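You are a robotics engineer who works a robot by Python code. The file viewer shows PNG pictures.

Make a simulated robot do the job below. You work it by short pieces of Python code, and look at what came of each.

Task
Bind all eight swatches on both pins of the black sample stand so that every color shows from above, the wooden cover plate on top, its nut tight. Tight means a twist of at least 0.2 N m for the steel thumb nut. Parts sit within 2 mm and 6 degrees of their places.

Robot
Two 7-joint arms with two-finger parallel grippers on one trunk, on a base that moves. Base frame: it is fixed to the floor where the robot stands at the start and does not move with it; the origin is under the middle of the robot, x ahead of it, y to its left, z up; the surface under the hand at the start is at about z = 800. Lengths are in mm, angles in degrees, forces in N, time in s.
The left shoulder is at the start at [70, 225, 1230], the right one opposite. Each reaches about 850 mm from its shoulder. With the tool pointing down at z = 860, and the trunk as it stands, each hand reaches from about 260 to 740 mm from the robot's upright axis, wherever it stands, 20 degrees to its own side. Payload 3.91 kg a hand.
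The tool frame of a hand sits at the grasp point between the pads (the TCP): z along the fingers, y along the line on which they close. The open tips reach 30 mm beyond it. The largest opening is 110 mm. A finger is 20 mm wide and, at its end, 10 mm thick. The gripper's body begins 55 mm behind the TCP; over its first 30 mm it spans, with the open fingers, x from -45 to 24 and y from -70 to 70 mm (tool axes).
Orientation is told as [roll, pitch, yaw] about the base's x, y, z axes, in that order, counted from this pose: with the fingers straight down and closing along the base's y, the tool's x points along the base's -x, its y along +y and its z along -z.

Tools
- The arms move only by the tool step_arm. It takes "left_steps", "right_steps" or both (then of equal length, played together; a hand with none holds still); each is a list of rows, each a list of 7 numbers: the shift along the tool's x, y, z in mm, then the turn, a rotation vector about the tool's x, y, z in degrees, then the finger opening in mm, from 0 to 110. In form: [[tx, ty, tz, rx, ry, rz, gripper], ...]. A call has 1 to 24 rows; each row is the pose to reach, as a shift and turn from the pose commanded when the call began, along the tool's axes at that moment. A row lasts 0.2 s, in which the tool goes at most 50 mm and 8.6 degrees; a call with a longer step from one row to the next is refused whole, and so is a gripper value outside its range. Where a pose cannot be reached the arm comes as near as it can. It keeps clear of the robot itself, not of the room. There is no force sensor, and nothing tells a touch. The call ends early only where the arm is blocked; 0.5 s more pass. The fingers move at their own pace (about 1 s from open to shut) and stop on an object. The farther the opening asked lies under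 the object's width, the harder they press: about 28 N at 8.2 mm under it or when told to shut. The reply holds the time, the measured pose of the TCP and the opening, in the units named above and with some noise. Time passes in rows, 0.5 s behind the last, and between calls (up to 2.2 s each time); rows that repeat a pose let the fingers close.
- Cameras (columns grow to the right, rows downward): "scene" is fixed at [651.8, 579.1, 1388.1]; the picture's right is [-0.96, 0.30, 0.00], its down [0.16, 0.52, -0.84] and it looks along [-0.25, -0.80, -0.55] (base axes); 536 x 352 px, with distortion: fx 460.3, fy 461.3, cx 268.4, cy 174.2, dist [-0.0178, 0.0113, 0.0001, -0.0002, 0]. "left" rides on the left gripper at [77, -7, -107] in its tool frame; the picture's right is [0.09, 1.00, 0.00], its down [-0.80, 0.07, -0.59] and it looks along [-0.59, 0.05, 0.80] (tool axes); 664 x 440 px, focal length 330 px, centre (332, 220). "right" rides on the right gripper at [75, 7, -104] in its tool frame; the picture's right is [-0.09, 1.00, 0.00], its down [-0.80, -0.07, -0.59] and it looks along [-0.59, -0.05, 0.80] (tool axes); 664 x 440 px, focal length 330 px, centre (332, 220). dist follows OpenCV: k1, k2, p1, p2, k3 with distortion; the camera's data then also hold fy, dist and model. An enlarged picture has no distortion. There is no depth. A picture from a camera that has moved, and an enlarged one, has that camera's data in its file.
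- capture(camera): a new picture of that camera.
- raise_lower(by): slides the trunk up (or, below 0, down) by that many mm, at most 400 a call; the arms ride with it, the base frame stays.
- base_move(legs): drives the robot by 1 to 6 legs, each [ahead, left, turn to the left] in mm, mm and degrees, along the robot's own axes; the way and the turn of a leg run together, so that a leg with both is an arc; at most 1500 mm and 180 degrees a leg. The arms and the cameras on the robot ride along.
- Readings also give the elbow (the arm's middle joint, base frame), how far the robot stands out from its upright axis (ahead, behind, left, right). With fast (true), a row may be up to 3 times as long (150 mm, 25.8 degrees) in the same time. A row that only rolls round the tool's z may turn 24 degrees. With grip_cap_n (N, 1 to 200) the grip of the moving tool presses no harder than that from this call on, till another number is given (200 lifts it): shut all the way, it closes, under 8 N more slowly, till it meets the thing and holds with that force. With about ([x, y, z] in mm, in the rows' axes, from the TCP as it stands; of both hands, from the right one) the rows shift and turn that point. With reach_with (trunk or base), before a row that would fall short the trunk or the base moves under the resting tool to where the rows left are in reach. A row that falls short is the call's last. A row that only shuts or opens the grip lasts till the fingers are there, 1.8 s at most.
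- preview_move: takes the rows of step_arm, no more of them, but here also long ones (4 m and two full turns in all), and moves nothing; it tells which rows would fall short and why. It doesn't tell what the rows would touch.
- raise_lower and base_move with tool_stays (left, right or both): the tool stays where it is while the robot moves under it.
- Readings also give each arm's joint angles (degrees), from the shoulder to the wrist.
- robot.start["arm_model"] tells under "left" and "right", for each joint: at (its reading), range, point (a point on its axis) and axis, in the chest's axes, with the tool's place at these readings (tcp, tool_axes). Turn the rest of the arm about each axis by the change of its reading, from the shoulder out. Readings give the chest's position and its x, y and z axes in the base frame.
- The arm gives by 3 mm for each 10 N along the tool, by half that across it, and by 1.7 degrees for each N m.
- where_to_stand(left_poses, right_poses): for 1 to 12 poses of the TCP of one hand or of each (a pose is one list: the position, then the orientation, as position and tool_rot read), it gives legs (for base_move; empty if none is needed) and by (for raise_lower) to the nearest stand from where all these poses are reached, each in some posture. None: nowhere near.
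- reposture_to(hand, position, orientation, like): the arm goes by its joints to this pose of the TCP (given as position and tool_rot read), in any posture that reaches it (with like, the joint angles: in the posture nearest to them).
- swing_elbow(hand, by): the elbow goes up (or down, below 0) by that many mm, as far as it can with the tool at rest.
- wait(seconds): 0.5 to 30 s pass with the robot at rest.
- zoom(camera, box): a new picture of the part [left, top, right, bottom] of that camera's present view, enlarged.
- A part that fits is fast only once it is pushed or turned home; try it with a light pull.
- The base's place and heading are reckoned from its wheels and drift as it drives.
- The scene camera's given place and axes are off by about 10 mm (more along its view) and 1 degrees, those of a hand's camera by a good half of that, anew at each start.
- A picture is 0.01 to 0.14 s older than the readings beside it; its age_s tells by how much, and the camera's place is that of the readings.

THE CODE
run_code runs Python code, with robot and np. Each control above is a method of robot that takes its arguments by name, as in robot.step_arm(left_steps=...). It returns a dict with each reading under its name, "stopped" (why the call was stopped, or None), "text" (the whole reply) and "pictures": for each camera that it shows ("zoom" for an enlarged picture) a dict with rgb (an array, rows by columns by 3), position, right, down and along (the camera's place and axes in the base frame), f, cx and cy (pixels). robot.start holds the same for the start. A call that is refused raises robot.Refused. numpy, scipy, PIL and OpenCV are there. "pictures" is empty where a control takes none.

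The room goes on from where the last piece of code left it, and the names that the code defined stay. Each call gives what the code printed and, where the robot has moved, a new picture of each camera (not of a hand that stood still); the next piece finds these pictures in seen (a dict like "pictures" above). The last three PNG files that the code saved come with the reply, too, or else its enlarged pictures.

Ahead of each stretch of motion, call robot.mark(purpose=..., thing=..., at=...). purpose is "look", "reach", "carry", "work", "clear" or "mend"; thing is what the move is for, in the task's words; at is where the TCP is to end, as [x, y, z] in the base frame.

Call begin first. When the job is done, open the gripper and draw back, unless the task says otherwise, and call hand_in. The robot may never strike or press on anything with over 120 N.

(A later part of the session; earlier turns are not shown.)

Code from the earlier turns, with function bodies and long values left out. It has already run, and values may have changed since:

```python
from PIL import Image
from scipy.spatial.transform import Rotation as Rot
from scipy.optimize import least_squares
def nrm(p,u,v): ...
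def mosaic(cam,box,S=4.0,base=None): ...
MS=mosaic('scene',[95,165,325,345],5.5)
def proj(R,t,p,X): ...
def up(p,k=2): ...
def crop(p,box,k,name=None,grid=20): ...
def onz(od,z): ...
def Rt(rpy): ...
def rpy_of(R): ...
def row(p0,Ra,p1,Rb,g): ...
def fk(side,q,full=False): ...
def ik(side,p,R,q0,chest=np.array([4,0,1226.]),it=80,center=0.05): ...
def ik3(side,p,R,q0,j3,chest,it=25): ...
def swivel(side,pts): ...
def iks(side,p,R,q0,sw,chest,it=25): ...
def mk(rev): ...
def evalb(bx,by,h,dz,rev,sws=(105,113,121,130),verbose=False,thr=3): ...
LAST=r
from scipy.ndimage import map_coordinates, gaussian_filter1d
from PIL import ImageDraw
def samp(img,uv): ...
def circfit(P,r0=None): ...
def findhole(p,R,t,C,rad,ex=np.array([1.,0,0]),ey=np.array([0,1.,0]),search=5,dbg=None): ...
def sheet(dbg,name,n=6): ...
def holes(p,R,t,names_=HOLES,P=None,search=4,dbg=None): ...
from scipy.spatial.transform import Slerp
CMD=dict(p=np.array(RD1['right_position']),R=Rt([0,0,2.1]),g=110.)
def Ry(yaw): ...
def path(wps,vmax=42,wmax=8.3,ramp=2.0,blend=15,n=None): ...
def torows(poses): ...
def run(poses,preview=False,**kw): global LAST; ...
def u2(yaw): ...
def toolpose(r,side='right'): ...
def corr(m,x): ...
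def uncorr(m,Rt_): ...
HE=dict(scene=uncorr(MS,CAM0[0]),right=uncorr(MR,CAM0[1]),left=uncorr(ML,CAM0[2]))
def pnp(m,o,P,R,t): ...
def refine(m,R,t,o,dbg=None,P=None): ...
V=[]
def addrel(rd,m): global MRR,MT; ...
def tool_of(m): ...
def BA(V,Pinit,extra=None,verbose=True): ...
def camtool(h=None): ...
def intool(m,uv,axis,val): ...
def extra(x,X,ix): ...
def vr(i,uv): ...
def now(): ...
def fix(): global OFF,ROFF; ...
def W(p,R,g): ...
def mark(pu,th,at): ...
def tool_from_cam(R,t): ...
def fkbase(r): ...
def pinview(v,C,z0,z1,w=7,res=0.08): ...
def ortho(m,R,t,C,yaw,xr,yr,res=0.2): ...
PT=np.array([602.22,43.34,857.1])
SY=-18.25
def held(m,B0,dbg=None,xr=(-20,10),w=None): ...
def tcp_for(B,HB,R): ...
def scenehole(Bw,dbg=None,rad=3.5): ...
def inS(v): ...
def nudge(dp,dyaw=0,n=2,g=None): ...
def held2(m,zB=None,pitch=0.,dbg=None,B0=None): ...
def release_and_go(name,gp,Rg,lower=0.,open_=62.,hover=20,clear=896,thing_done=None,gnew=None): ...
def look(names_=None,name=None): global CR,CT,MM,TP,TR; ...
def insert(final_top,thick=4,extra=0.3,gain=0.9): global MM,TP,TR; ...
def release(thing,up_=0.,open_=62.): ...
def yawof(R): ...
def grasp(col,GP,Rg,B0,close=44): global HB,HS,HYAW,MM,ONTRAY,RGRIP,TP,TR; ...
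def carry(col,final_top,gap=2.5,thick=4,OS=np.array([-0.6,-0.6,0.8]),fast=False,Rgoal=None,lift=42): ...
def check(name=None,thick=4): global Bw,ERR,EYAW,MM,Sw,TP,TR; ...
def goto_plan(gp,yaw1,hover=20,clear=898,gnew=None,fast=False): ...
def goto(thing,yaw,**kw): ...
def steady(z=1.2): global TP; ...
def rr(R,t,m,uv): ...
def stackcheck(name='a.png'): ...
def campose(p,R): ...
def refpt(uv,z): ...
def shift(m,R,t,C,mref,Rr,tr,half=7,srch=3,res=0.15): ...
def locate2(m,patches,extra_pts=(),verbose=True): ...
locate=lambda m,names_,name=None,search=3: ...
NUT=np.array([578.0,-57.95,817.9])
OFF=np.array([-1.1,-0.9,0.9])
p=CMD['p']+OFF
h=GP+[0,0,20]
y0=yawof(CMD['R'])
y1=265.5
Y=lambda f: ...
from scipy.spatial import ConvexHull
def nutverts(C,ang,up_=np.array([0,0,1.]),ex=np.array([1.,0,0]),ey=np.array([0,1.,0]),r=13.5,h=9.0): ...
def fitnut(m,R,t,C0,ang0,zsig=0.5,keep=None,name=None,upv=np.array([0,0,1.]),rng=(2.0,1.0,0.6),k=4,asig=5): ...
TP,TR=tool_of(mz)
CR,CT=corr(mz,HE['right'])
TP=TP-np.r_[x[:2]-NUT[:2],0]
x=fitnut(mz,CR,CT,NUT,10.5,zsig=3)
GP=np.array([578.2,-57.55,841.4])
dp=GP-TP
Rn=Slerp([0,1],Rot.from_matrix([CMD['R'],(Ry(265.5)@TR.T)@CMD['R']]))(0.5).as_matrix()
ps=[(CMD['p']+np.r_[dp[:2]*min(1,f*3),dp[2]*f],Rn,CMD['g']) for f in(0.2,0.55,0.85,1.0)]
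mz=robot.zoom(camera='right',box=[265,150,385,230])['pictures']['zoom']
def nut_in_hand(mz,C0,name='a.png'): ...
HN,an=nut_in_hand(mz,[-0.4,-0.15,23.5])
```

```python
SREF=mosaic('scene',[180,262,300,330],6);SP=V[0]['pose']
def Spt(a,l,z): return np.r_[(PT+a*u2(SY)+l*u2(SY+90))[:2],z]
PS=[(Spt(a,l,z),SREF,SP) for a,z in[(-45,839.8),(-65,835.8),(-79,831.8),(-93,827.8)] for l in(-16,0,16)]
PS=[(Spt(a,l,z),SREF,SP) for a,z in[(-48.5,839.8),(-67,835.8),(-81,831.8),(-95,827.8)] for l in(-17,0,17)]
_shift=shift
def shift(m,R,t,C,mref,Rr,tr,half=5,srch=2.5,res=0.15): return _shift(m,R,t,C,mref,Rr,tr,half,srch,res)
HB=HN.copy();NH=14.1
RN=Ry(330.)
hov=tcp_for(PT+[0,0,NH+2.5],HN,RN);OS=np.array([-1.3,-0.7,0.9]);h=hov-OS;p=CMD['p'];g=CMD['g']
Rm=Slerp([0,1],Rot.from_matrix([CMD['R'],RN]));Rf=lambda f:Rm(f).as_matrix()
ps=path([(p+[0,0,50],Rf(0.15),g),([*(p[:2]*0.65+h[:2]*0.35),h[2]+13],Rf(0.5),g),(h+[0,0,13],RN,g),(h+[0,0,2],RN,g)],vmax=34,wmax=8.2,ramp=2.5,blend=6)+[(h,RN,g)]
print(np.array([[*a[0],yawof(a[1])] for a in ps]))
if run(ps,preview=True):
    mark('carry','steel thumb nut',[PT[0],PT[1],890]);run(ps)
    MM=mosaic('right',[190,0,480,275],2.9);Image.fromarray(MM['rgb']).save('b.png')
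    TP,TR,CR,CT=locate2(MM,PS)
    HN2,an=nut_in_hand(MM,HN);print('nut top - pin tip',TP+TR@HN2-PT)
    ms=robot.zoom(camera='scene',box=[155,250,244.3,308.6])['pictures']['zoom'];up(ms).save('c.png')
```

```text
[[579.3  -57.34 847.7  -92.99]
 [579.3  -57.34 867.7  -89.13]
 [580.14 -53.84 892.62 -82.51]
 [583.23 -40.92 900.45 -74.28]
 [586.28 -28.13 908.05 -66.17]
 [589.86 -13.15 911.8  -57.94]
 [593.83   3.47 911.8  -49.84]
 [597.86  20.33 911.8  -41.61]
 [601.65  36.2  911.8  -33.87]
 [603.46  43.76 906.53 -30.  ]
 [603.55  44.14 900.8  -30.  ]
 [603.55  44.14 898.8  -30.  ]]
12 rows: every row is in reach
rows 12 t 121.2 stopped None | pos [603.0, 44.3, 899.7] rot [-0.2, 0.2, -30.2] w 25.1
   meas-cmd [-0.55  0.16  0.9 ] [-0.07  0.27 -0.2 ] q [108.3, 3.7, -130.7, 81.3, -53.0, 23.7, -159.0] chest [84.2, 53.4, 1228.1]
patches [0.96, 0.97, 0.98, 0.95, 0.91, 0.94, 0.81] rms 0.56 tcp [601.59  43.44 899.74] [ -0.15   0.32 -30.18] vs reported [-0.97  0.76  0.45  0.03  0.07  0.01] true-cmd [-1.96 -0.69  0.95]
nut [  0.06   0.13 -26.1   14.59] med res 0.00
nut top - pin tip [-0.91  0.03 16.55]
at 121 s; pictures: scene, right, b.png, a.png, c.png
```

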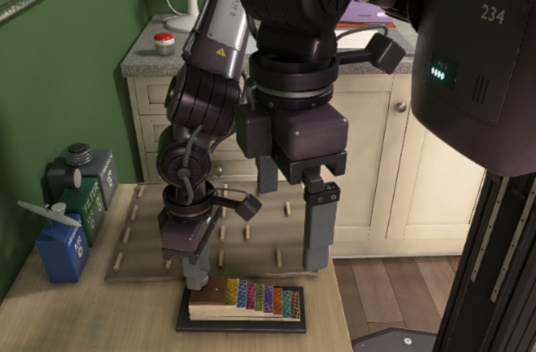

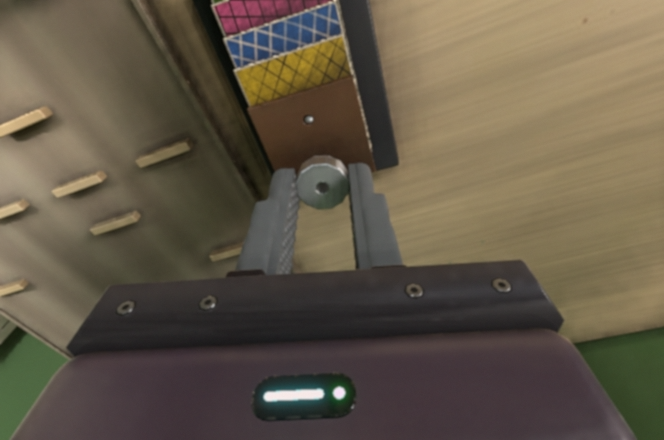

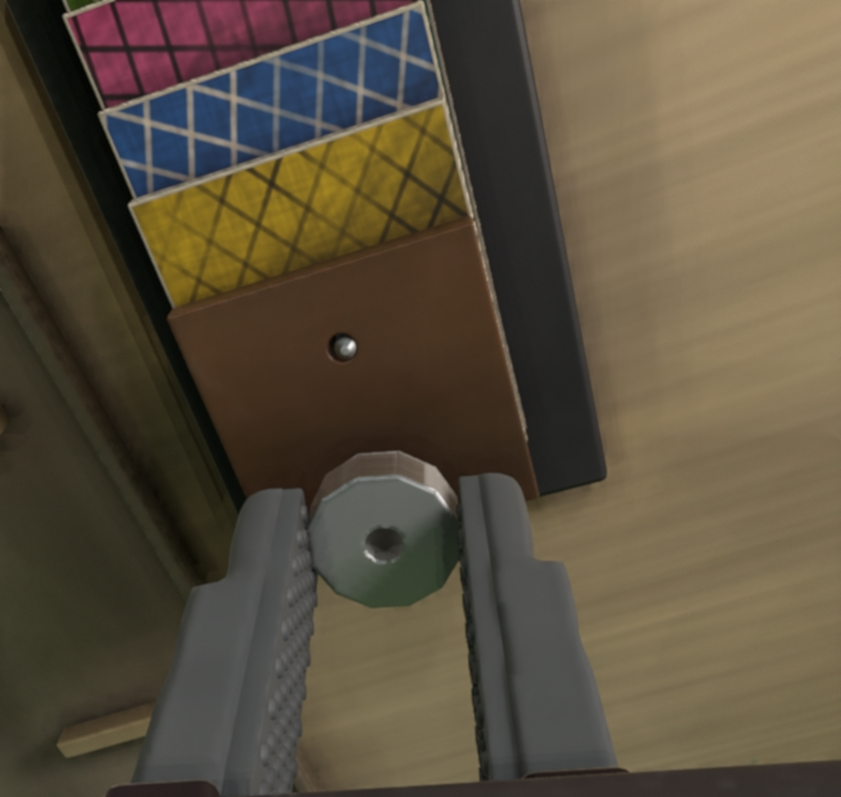

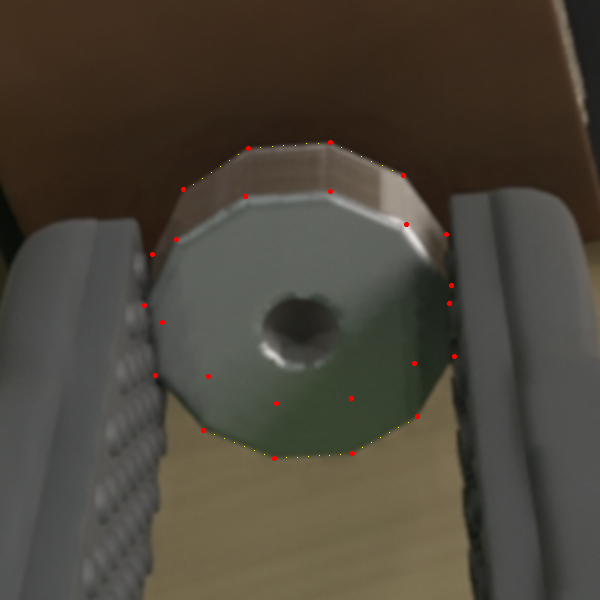

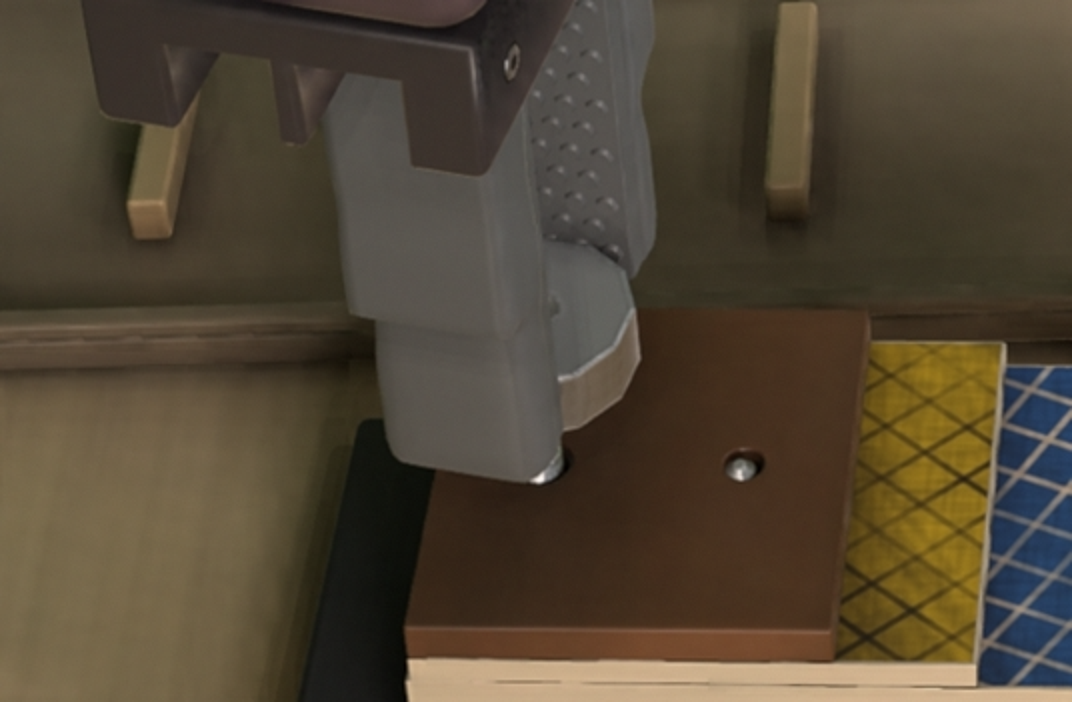

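```python
HN=(HN+HN2)/2;HB=HN.copy()
def overlay_nut(ms,C,ang,name,box=None):
    im=up(ms,2);dr=ImageDraw.Draw(im)
    for u in proj(*SP,ms,nutverts(C,ang)): X,Y=(u+0.5)*2;dr.ellipse([X-2,Y-2,X+2,Y+2],fill='red')
    (im.crop(box).resize(((box[2]-box[0])*3,(box[3]-box[1])*3),Image.BICUBIC) if box else im).save(name)
C=TP+TR@HN;ang=yawof(TR)+14.57
overlay_nut(ms,C,ang,'a.png',(440,200,780,500))
for uv,k in [((345,347),'thin tip')]: print(k,inS(onz((CT,CR@np.r_[nrm(MM,*uv),1]),846.3)-PT))
x=fitnut(ms,*SP,C,ang,zsig=0.2,keep=lambda q,n,i,j:q[0]>285 and q[1]>137,asig=0.3);print(x[:3]-PT)
```

```text
thin tip [-26.51  -0.07 -10.8 ]
nut [601.56  43.65 873.7  -15.54] med res 0.01
[-0.66  0.31 16.6 ]
at 121 s; pictures: a.png
```

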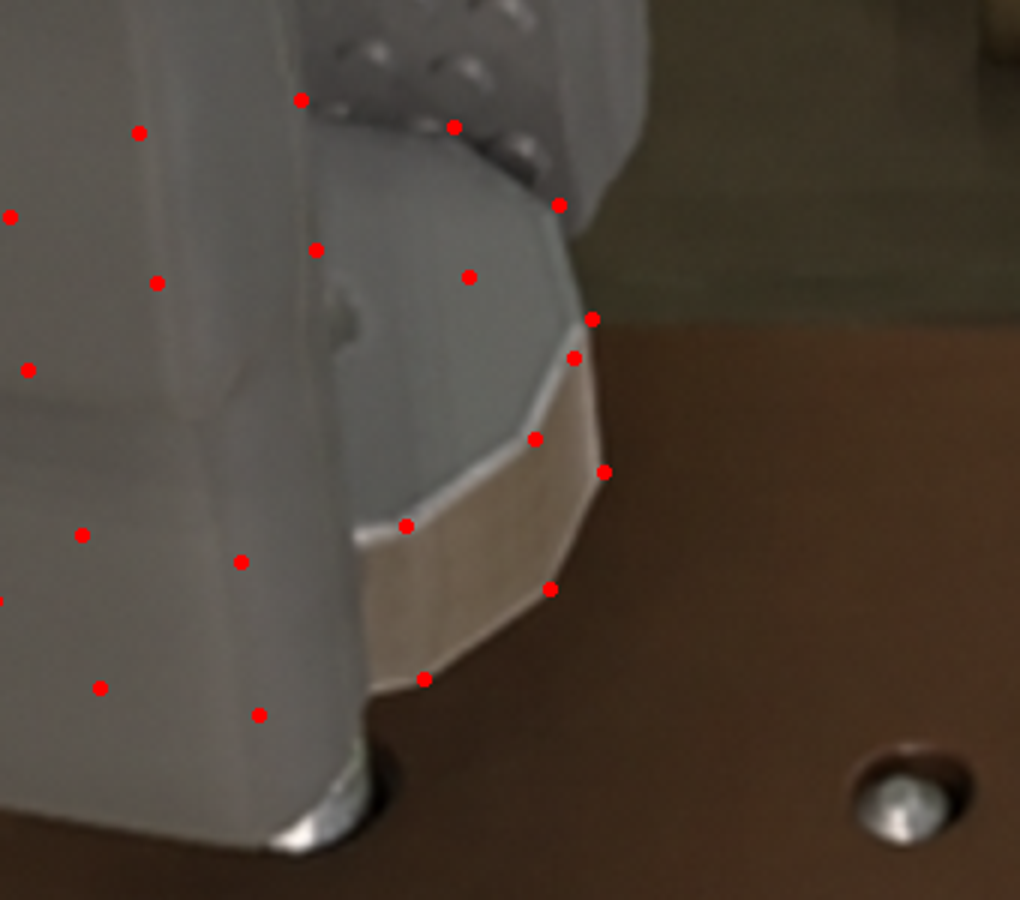

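```python
Rlev=Rot.from_rotvec([0,-0.2,0],degrees=True).as_matrix()@CMD['R']
def at_nut(dp,R): return (CMD['p']+dp+CMD['R']@HN-R@HN,R,CMD['g'])
run([at_nut(np.array([0.6,-0.1,z]),Rlev) for z in(-1,-2.6,-4.5,-6,-7)])
def nutstate(tag='',patches=None):
    global MM,TP,TR,CR,CT,ms,NC,NANG
    MM=mosaic('right',[150,0,520,275],2.9)
    TP,TR,CR,CT=locate2(MM,patches or PS)
    h,an=nut_in_hand(MM,HN,None);NC=TP+TR@h;NANG=yawof(TR)+an
    print(tag,'in hand',h,'angle %.2f'%an,'| nut top',NC-PT,'gap to cover %.2f'%(NC[2]-NH-845.8))
    ms=robot.zoom(camera='scene',box=[155,250,244.3,308.6])['pictures']['zoom'];overlay_nut(ms,NC,NANG,'a.png')
    Image.fromarray(MM['rgb']).save('b.png')
nutstate()
```

```text
rows 5 t 122.3 stopped None | pos [602.2, 45.2, 892.1] rot [-0.2, -0.1, -30.2] w 25.1
   meas-cmd [-1.86  1.16  0.3 ] [-0.22  0.21 -0.2 ] q [107.5, 3.3, -131.1, 80.8, -52.7, 22.9, -158.8] chest [84.4, 53.3, 1228.1]
patches [0.96, 0.97, 0.97, 0.95, 0.92, 0.94, 0.82] rms 0.74 tcp [601.94  43.92 893.08] [ -0.17  -0.07 -30.18] vs reported [-1.59  0.46  0.76  0.03  0.08 -0.05] true-cmd [-2.12 -0.11  1.28]
nut [  0.05   0.12 -26.12  14.76] med res 0.00
 in hand [ 0.05 -0.12 26.12] angle 14.76 | nut top [-0.39  0.42  9.86] gap to cover 7.06
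at 122 s; pictures: scene, right, a.png, b.png
```

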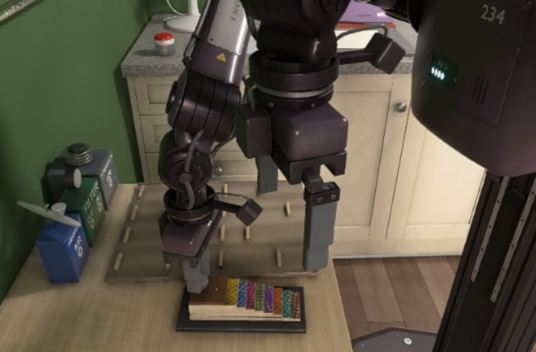

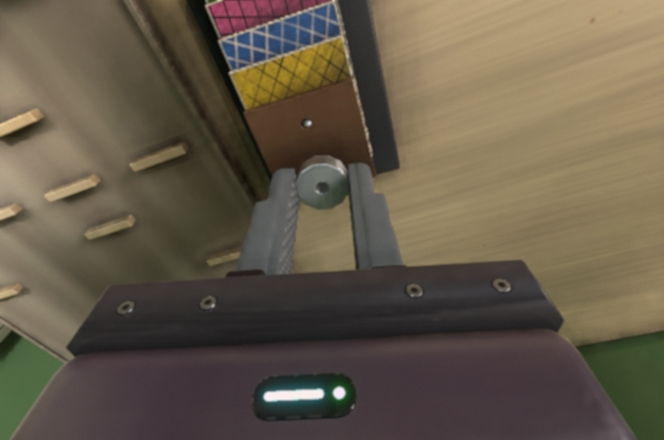

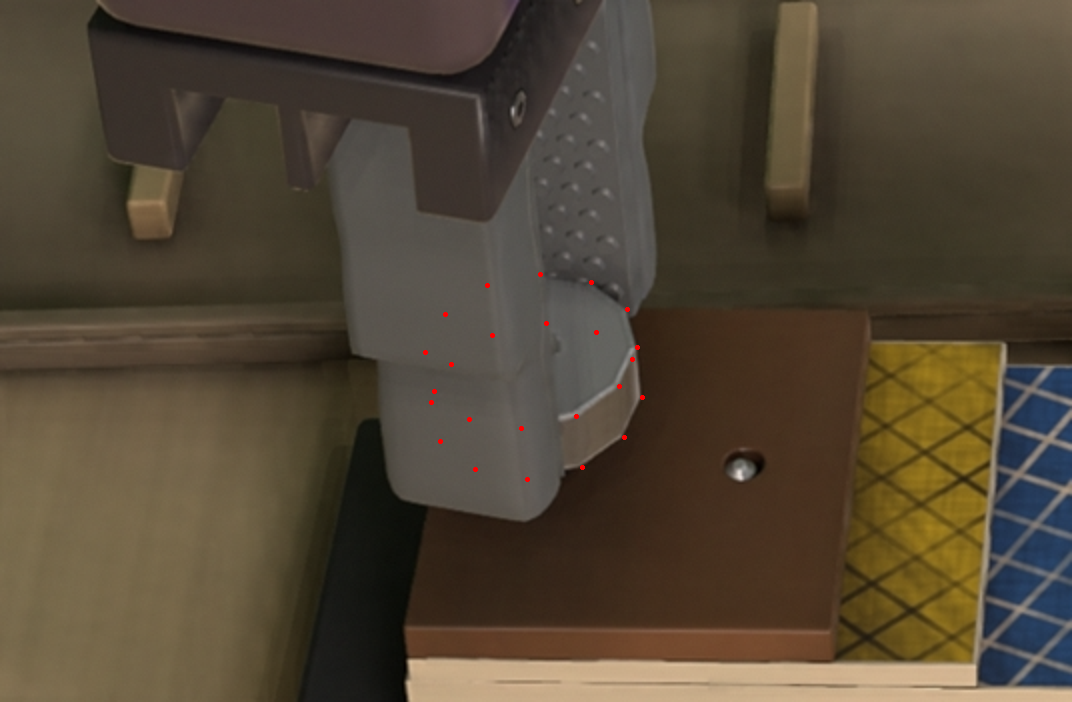

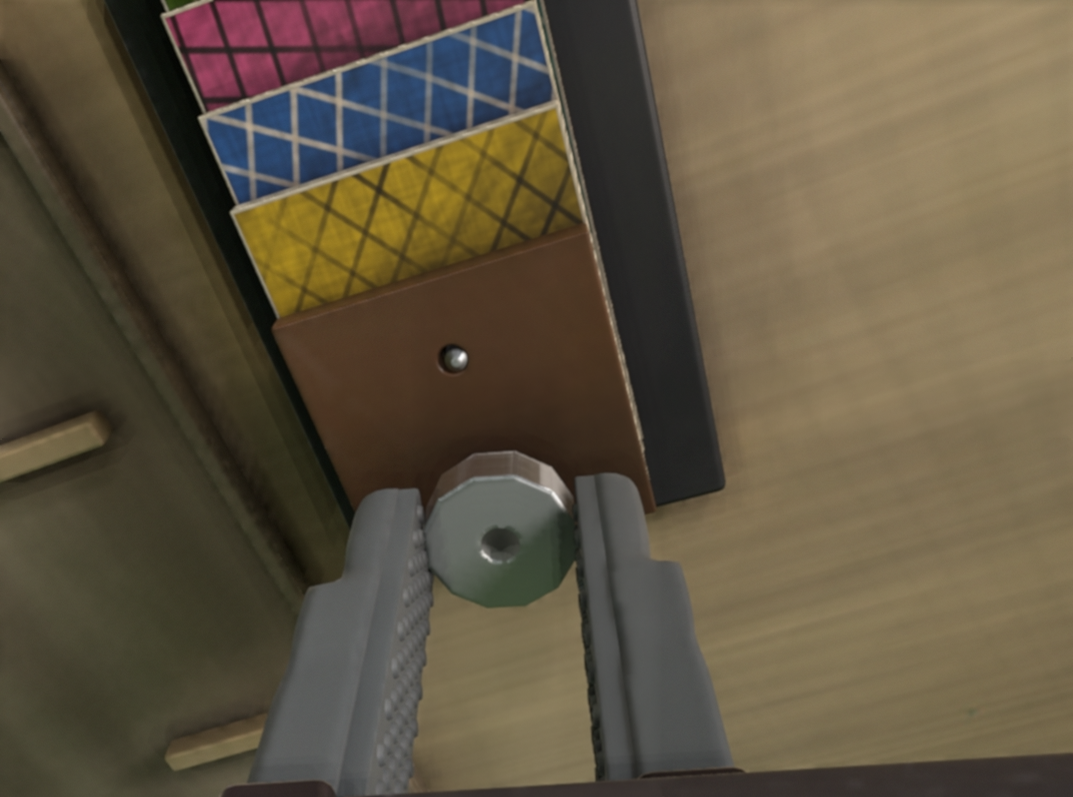

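```python
run([at_nut(np.array([0.25,-0.3,z]),CMD['R']) for z in(-1.5,-3.2,-4.6,-5.3)])
nutstate()
```

```text
rows 4 t 123.2 stopped None | pos [603.5, 44.1, 889.1] rot [-0.2, -0.2, -30.2] w 25.1
   meas-cmd [-0.81  0.36  2.6 ] [-0.27  0.13 -0.2 ] q [107.1, 3.2, -131.3, 80.5, -52.5, 22.7, -158.9] chest [85.3, 53.4, 1228.2]
patches [0.96, 0.96, 0.97, 0.95, 0.91, 0.93] rms 1.18 tcp [601.87  43.07 889.94] [  0.04  -0.2  -30.3 ] vs reported [-2.19  1.08  0.13  0.04  0.03 -0.1 ] true-cmd [-2.43 -0.66  3.44]
nut [ -0.01   0.16 -26.22  14.95] med res 0.01
 in hand [-0.01 -0.16 26.22] angle 14.95 | nut top [-0.33 -0.45  6.62] gap to cover 3.82
at 123 s; pictures: scene, right, a.png, b.png
```

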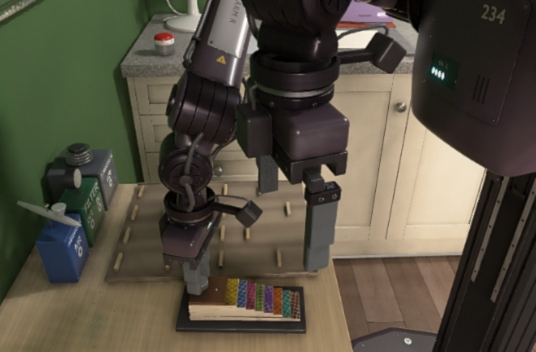

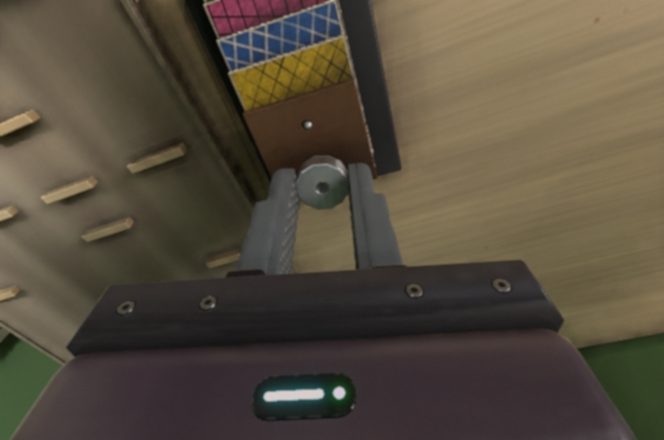

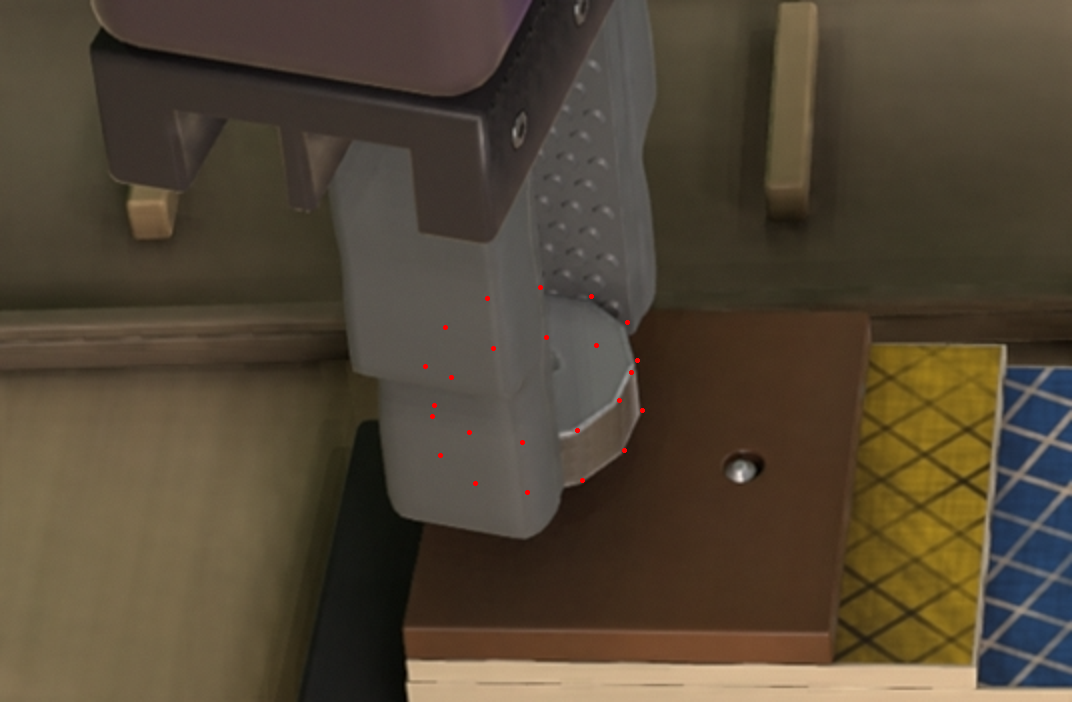

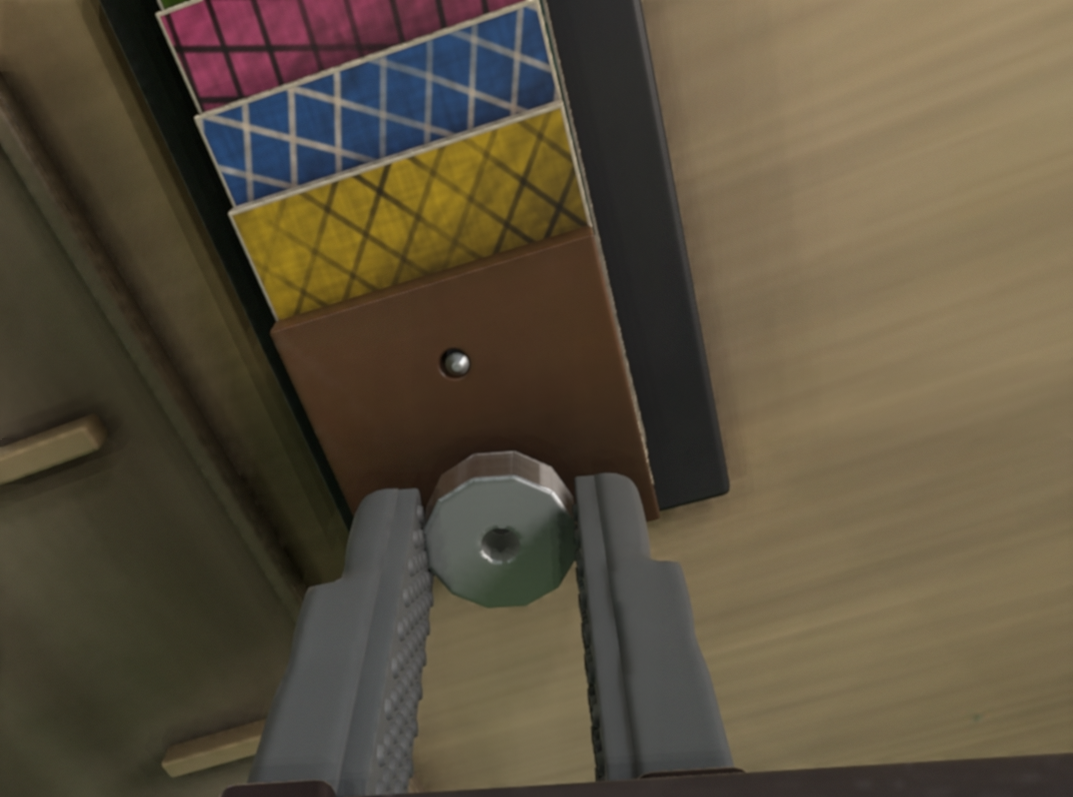

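```python
SPTS=[Spt(a,l,z) for a,z in[(-48.5,839.8),(-67,835.8),(-81,831.8),(-109,823.8),(-123,819.8),(-137,815.8),(-151,811.8)] for l in(-15,15)]
CORN=[Spt(33.5,43,807.8),Spt(-163.5,43,807.8),Spt(-163.5,-43,807.8),Spt(33.5,-43,807.8)]
def standpose(verbose=True):
    m=mosaic('scene',[170,268,312,340],5);X=[];D=[]
    for C in SPTS:
        d,s_=_shift(m,*SP,C,SREF2,*SP,5,3.5,0.15)
        if d is not None and s_>0.8: X.append(C-PT);D.append(d)
    X=np.array(X);D=np.array(D)
    s=least_squares(lambda x:(D[:,:2]-x[:2]-np.radians(x[2])*np.c_[-X[:,1],X[:,0]]).ravel(),np.zeros(3),loss='soft_l1',f_scale=0.1)
    print('stack shift at pin',s.x[:2],'turn %.2f'%s.x[2],'n',len(X),'res %.2f'%s.fun.std())
    for C in CORN:
        d,s_=_shift(m,*SP,C,MS,*SP,6,3.5,0.15);print('  stand corner',d,round(float(s_),2))
    return s.x,m
SREF2=mosaic('scene',[170,268,312,340],5);tmp=SREF2;SREF2=SREF
x,m_=standpose();SREF2=tmp
```

```text
stack shift at pin [0.07 0.3 ] turn 0.11 n 14 res 0.05
  stand corner [0.03 0.19 0.  ] 0.98
  stand corner [ 0.02 -0.04  0.  ] 0.98
  stand corner [ 0.07 -0.01  0.  ] 0.98
  stand corner [0.06 0.28 0.  ] 0.42
at 123 s; pictures: 480_zoom.png, 481_zoom.png, 482_zoom.png
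```

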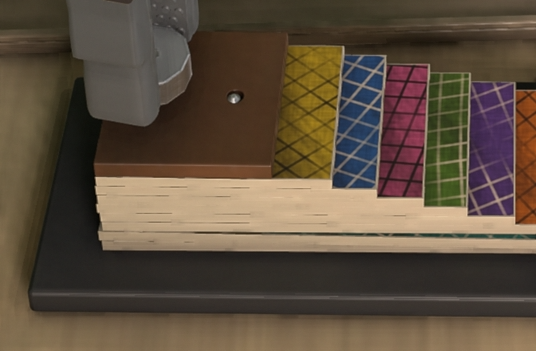

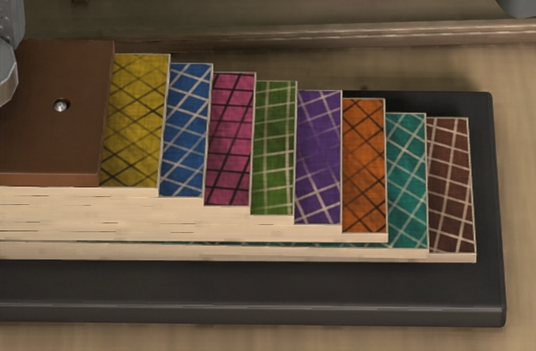

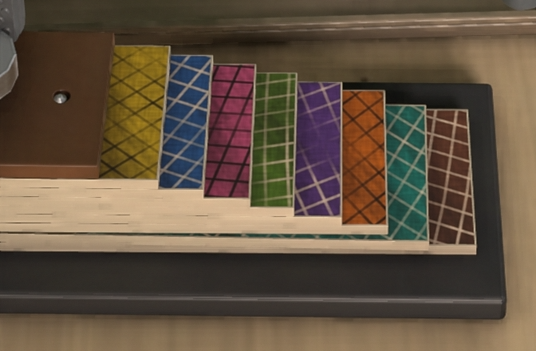

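```python
TURN=0.
def screw(deg,dz=0.,step=15.,dxy=(0,0),**kw):
    global TURN
    n=int(np.ceil(abs(deg)/step))+1;tt=np.arange(1,n+1)/n;v=np.ones(n);v[0]=v[-1]=0.5;f=np.cumsum(v)/v.sum()
    rows=[];R=CMD['R'];d=R.T@np.array([dxy[0],dxy[1],-dz])
    ps=[(CMD['p']+np.array([dxy[0],dxy[1],-dz])*a,R@Rot.from_euler('z',deg*a,degrees=True).as_matrix(),CMD['g']) for a in f]
    run(ps,**kw);TURN+=deg
mark('work','steel thumb nut',[PT[0],PT[1],886.5])
screw(150,0.4)
def nutstate2():
    global MM,ms,NC,SX
    MM=robot.zoom(camera='right',box=[245,130,405,236])['pictures']['zoom']
    TP,TR=tool_of(MM);h,an=nut_in_hand(MM,HN,None);NC=TP+TR@h;ang=yawof(TR)+an
    print('turned',TURN,'in hand',h,'angle %.2f'%an,'reported nut top',NC-PT)
    ms=robot.zoom(camera='scene',box=[155,250,244.3,308.6])['pictures']['zoom'];overlay_nut(ms,np.r_[PT[:2]+[0,0.2],NC[2]],ang,'a.png')
    up(MM).save('b.png')
    SX,_=standpose();return ang
ang=nutstate2()
```

```text
rows 11 t 125.8 stopped None | pos [603.6, 44.4, 889.6] rot [0.0, -0.1, -180.1] w 25.1
   meas-cmd [-0.71  0.66  3.5 ] [ 0.   0.3 -0.1] q [93.6, 9.8, -110.2, 75.1, -71.8, 8.3, -21.9] chest [83.6, 53.6, 1227.6]
nut [ -0.08   0.12 -25.94  15.1 ] med res 0.01
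turned 150.0 in hand [-0.08 -0.12 25.94] angle 15.10 reported nut top [0.04 0.41 6.3 ]
stack shift at pin [0.02 0.01] turn 0.01 n 14 res 0.00
  stand corner [0.04 0.21 0.  ] 0.98
  stand corner [ 0.03 -0.04  0.  ] 0.98
  stand corner [ 0.1  -0.02  0.  ] 0.99
  stand corner [0.12 0.4  0.  ] 0.88
at 126 s; pictures: scene, right, a.png, b.png
```

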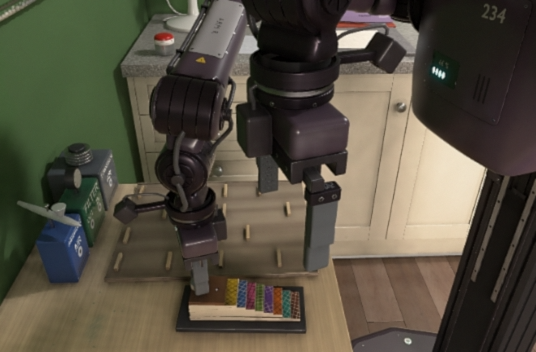

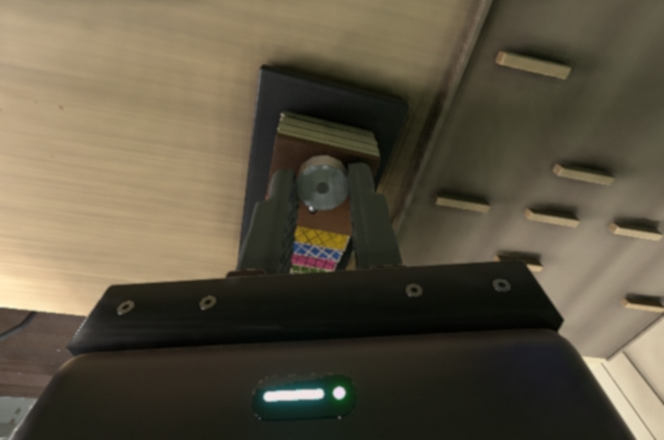

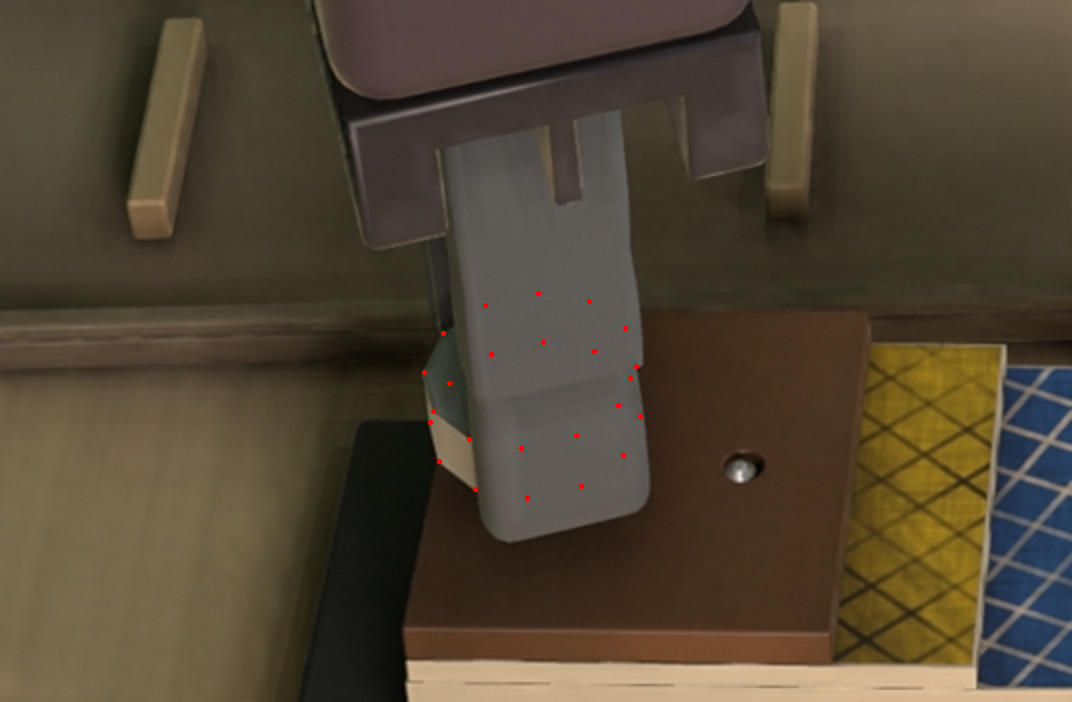

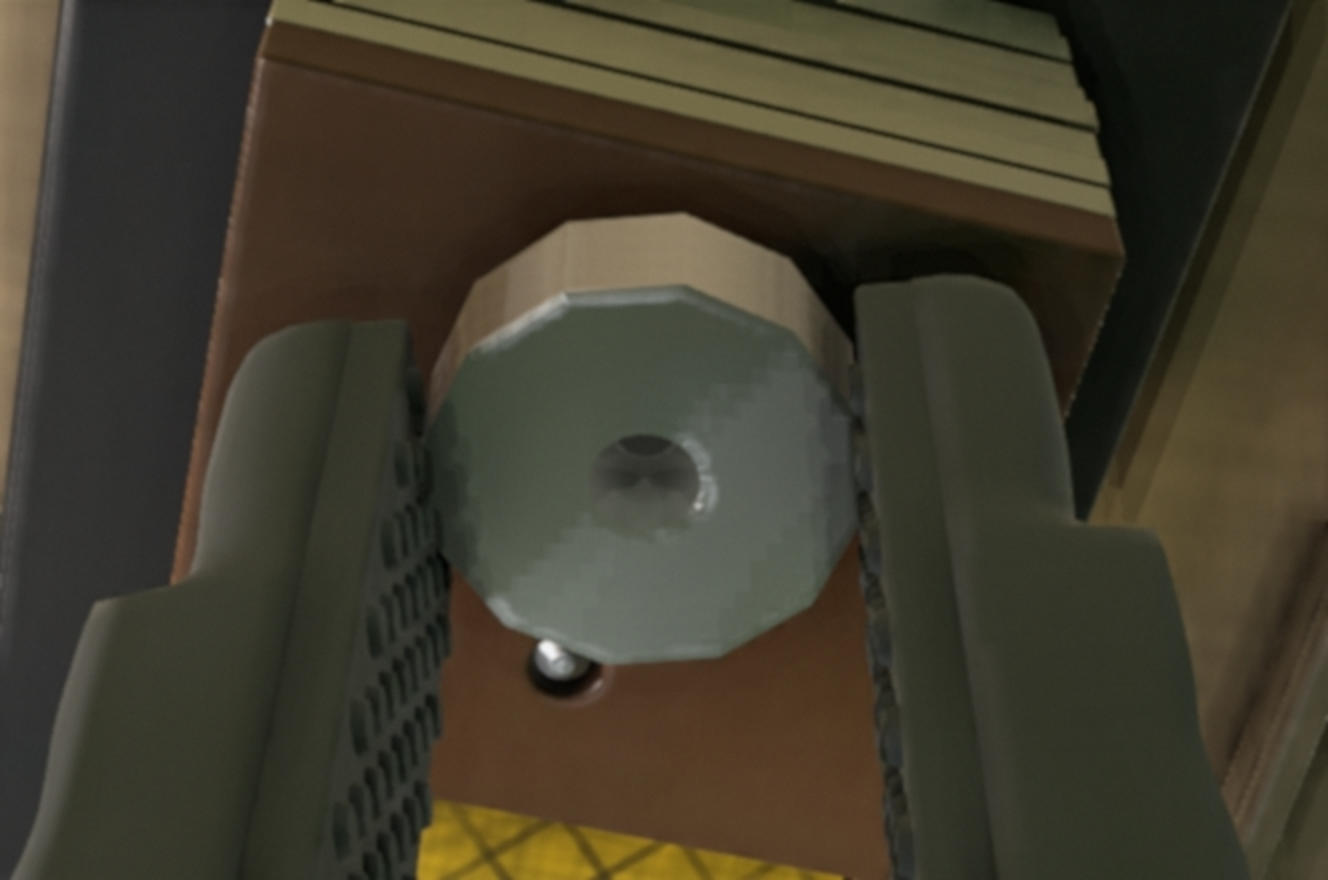

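```python
PAX=np.array([PT[0]+0.07,PT[1]+0.25])
def nutz(ms,z0,ang,keep,name=None,h=9.0):
    R,t=SP;sc=ms['f']/750;x=np.array([0.,z0,ang])
    ex=np.array([0.9955,-0.094,0])
    Vf=lambda x:proj(R,t,ms,nutverts(np.r_[PAX,x[1]]+x[0]*ex,x[2]))
    for w in(1.2,0.7,0.5):
        U=Vf(x);hv=ConvexHull(U).vertices;E=[];c=U.mean(0)
        for i,j in zip(hv,np.roll(hv,-1)):
            d=U[j]-U[i];L=np.linalg.norm(d);n=np.array([d[1],-d[0]])/L
            for f in np.linspace(0.12,0.88,8):
                q=U[i]+d*f
                if not keep((q-c)/sc): continue
                s_=np.arange(-w*sc,w*sc,0.1);g=np.linalg.norm(gaussian_filter1d(samp(ms['rgb'],q+s_[:,None]*n),6,axis=0,order=1,mode='nearest'),axis=1);E.append((i,j,*(q+s_[g.argmax()]*n)))
        E=np.array(E);I_=E[:,0].astype(int);J_=E[:,1].astype(int)
        def res(x):
            U=Vf(x);d=U[J_]-U[I_];n=np.c_[d[:,1],-d[:,0]]/np.linalg.norm(d,axis=1)[:,None]
            return np.r_[((E[:,2:]-U[I_])*n).sum(1)/sc/0.08,x[0]/0.15,(x[2]-ang)/1.0]
        s=least_squares(res,x,loss='cauchy');x=s.x
    if name:
        im=up(ms,6);dr=ImageDraw.Draw(im)
        for u in Vf(x): X,Y=(u+0.5)*6;dr.ellipse([X-3,Y-3,X+3,Y+3],fill='red')
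        for u in E[:,2:]: X,Y=(u+0.5)*6;dr.ellipse([X-1,Y-1,X+1,Y+1],fill='yellow')
        im.crop((int(c[0]*6-550),int(c[1]*6-450),int(c[0]*6+550),int(c[1]*6+450))).save(name)
    print('nut top z %.2f gap %.2f side %.2f angle mod 30 %.1f'%(x[1],x[1]-NH-845.8,x[0],x[2]%30),'n',len(E),'res %.2f'%np.median(np.abs(s.fun)*0.08));return x
nutz(ms,863.4,ang,lambda q:q[0]<-8.5 and q[1]>-6);MM150=MM;ms150=ms
screw(180,0.2)
ang=nutstate2()
```

```text
nut top z 863.52 gap 3.62 side 0.14 angle mod 30 15.2 n 28 res 0.02
rows 13 t 128.9 stopped None | pos [604.3, 44.7, 888.8] rot [0.0, -0.3, -0.3] w 25.1
   meas-cmd [-0.01  0.96  2.9 ] [-0.  -0.1 -0.3] q [90.5, 10.5, -106.4, 73.9, -74.1, 4.7, 156.4] chest [85.1, 54.2, 1232.8]
nut [ -0.36   0.15 -26.29  15.33] med res 0.01
turned 330.0 in hand [-0.36 -0.15 26.29] angle 15.33 reported nut top [1.56 0.15 5.1 ]
stack shift at pin [0.05 0.01] turn 0.01 n 14 res 0.01
  stand corner [0.06 0.2  0.  ] 0.98
  stand corner [ 0.06 -0.07  0.  ] 0.98
  stand corner [ 0.11 -0.02  0.  ] 0.99
  stand corner [0.13 0.4  0.  ] 0.89
at 129 s; pictures: scene, right, a.png, b.png
```

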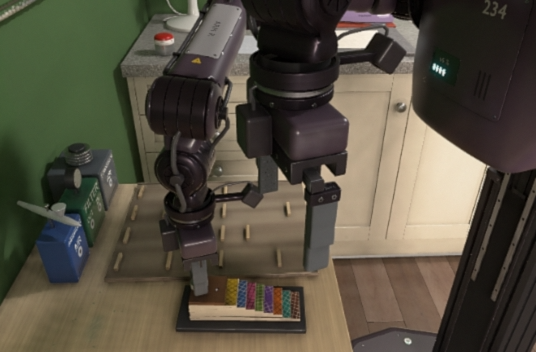

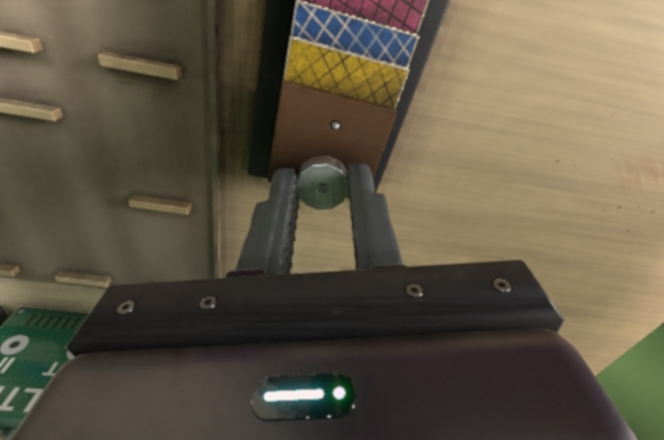

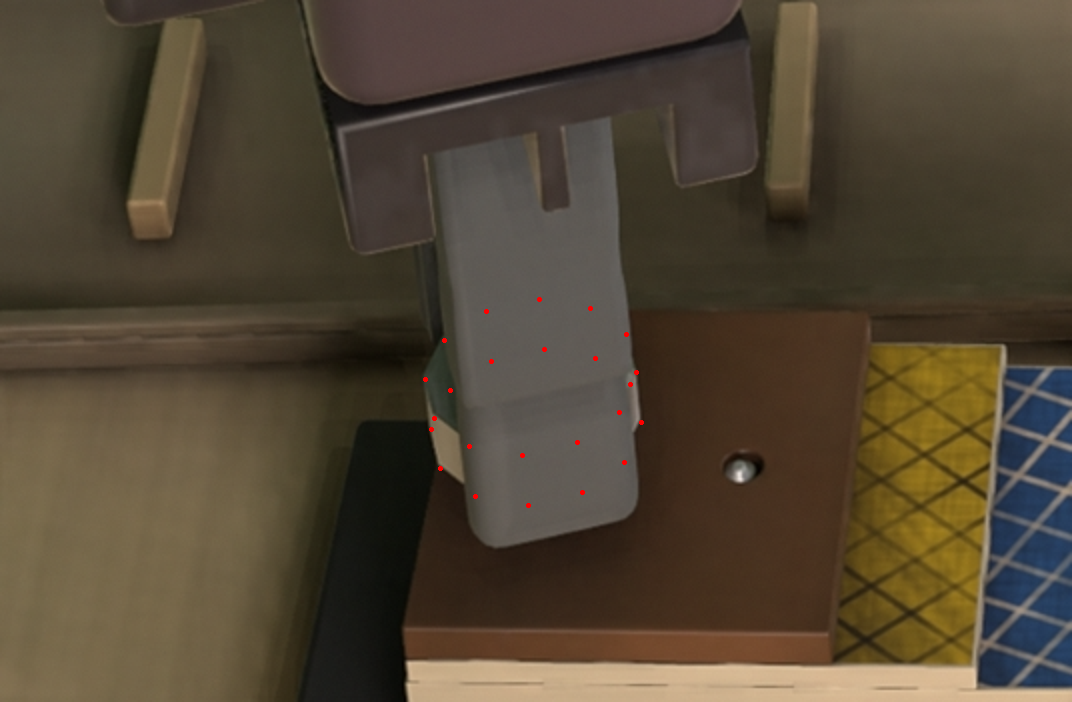

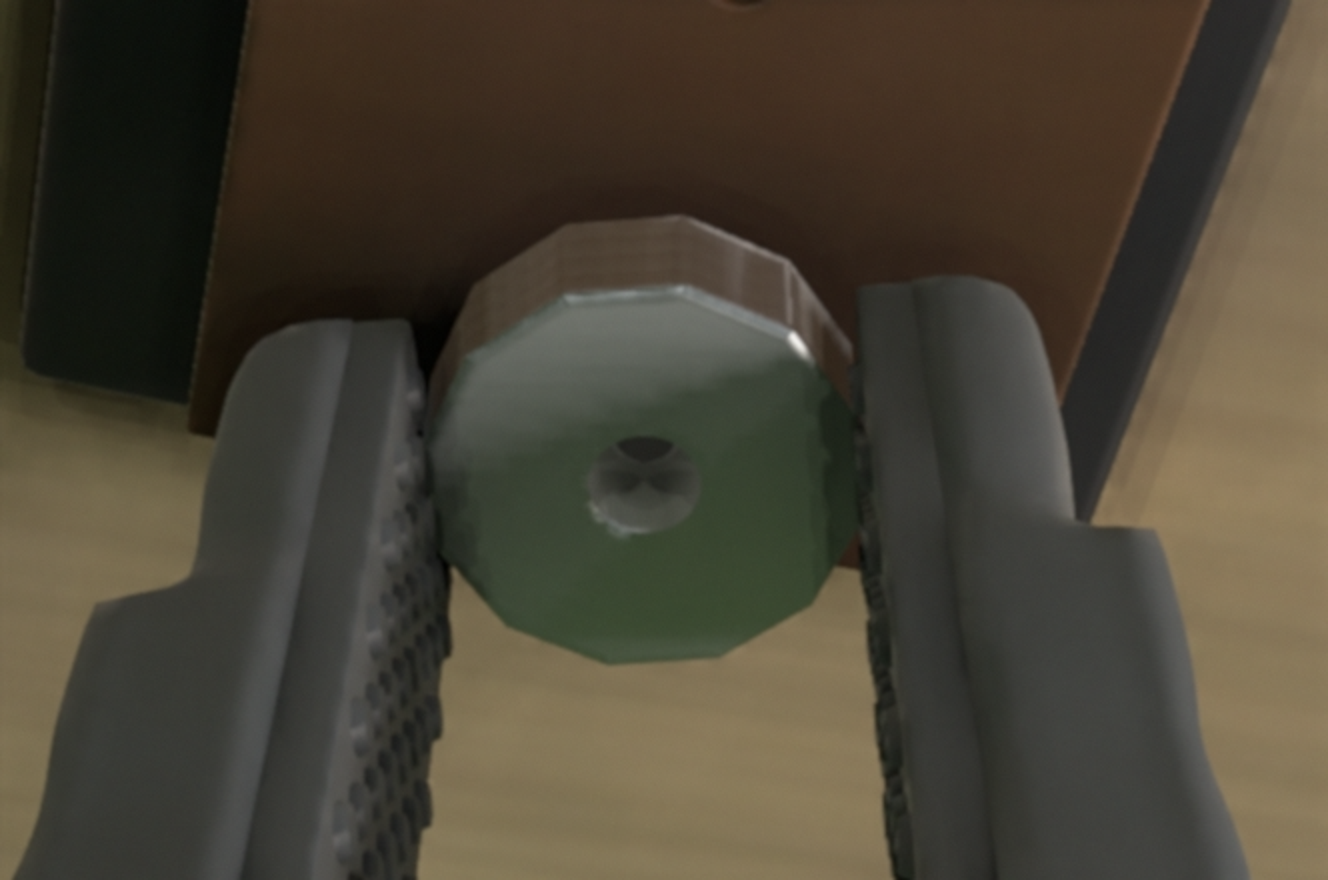

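```python
x=nutz(ms,863.0,ang,lambda q:q[0]<-11 and q[1]>-6,'a.png')
x=nutz(ms150,863.5,15.2,lambda q:q[0]<-11 and q[1]>-6,'b.png')
MM330=MM
im=Image.new('RGB',(1200,600))
for i,m in enumerate([MM150,MM330]): im.paste(crop(m,(285,200,360,275),8,grid=10),(600*i,0))
im.save('c.png')
```

```text
nut top z 863.01 gap 3.11 side 0.15 angle mod 30 14.9 n 24 res 0.02
nut top z 863.49 gap 3.59 side 0.15 angle mod 30 15.1 n 24 res 0.02
at 129 s; pictures: a.png, b.png, c.png
```

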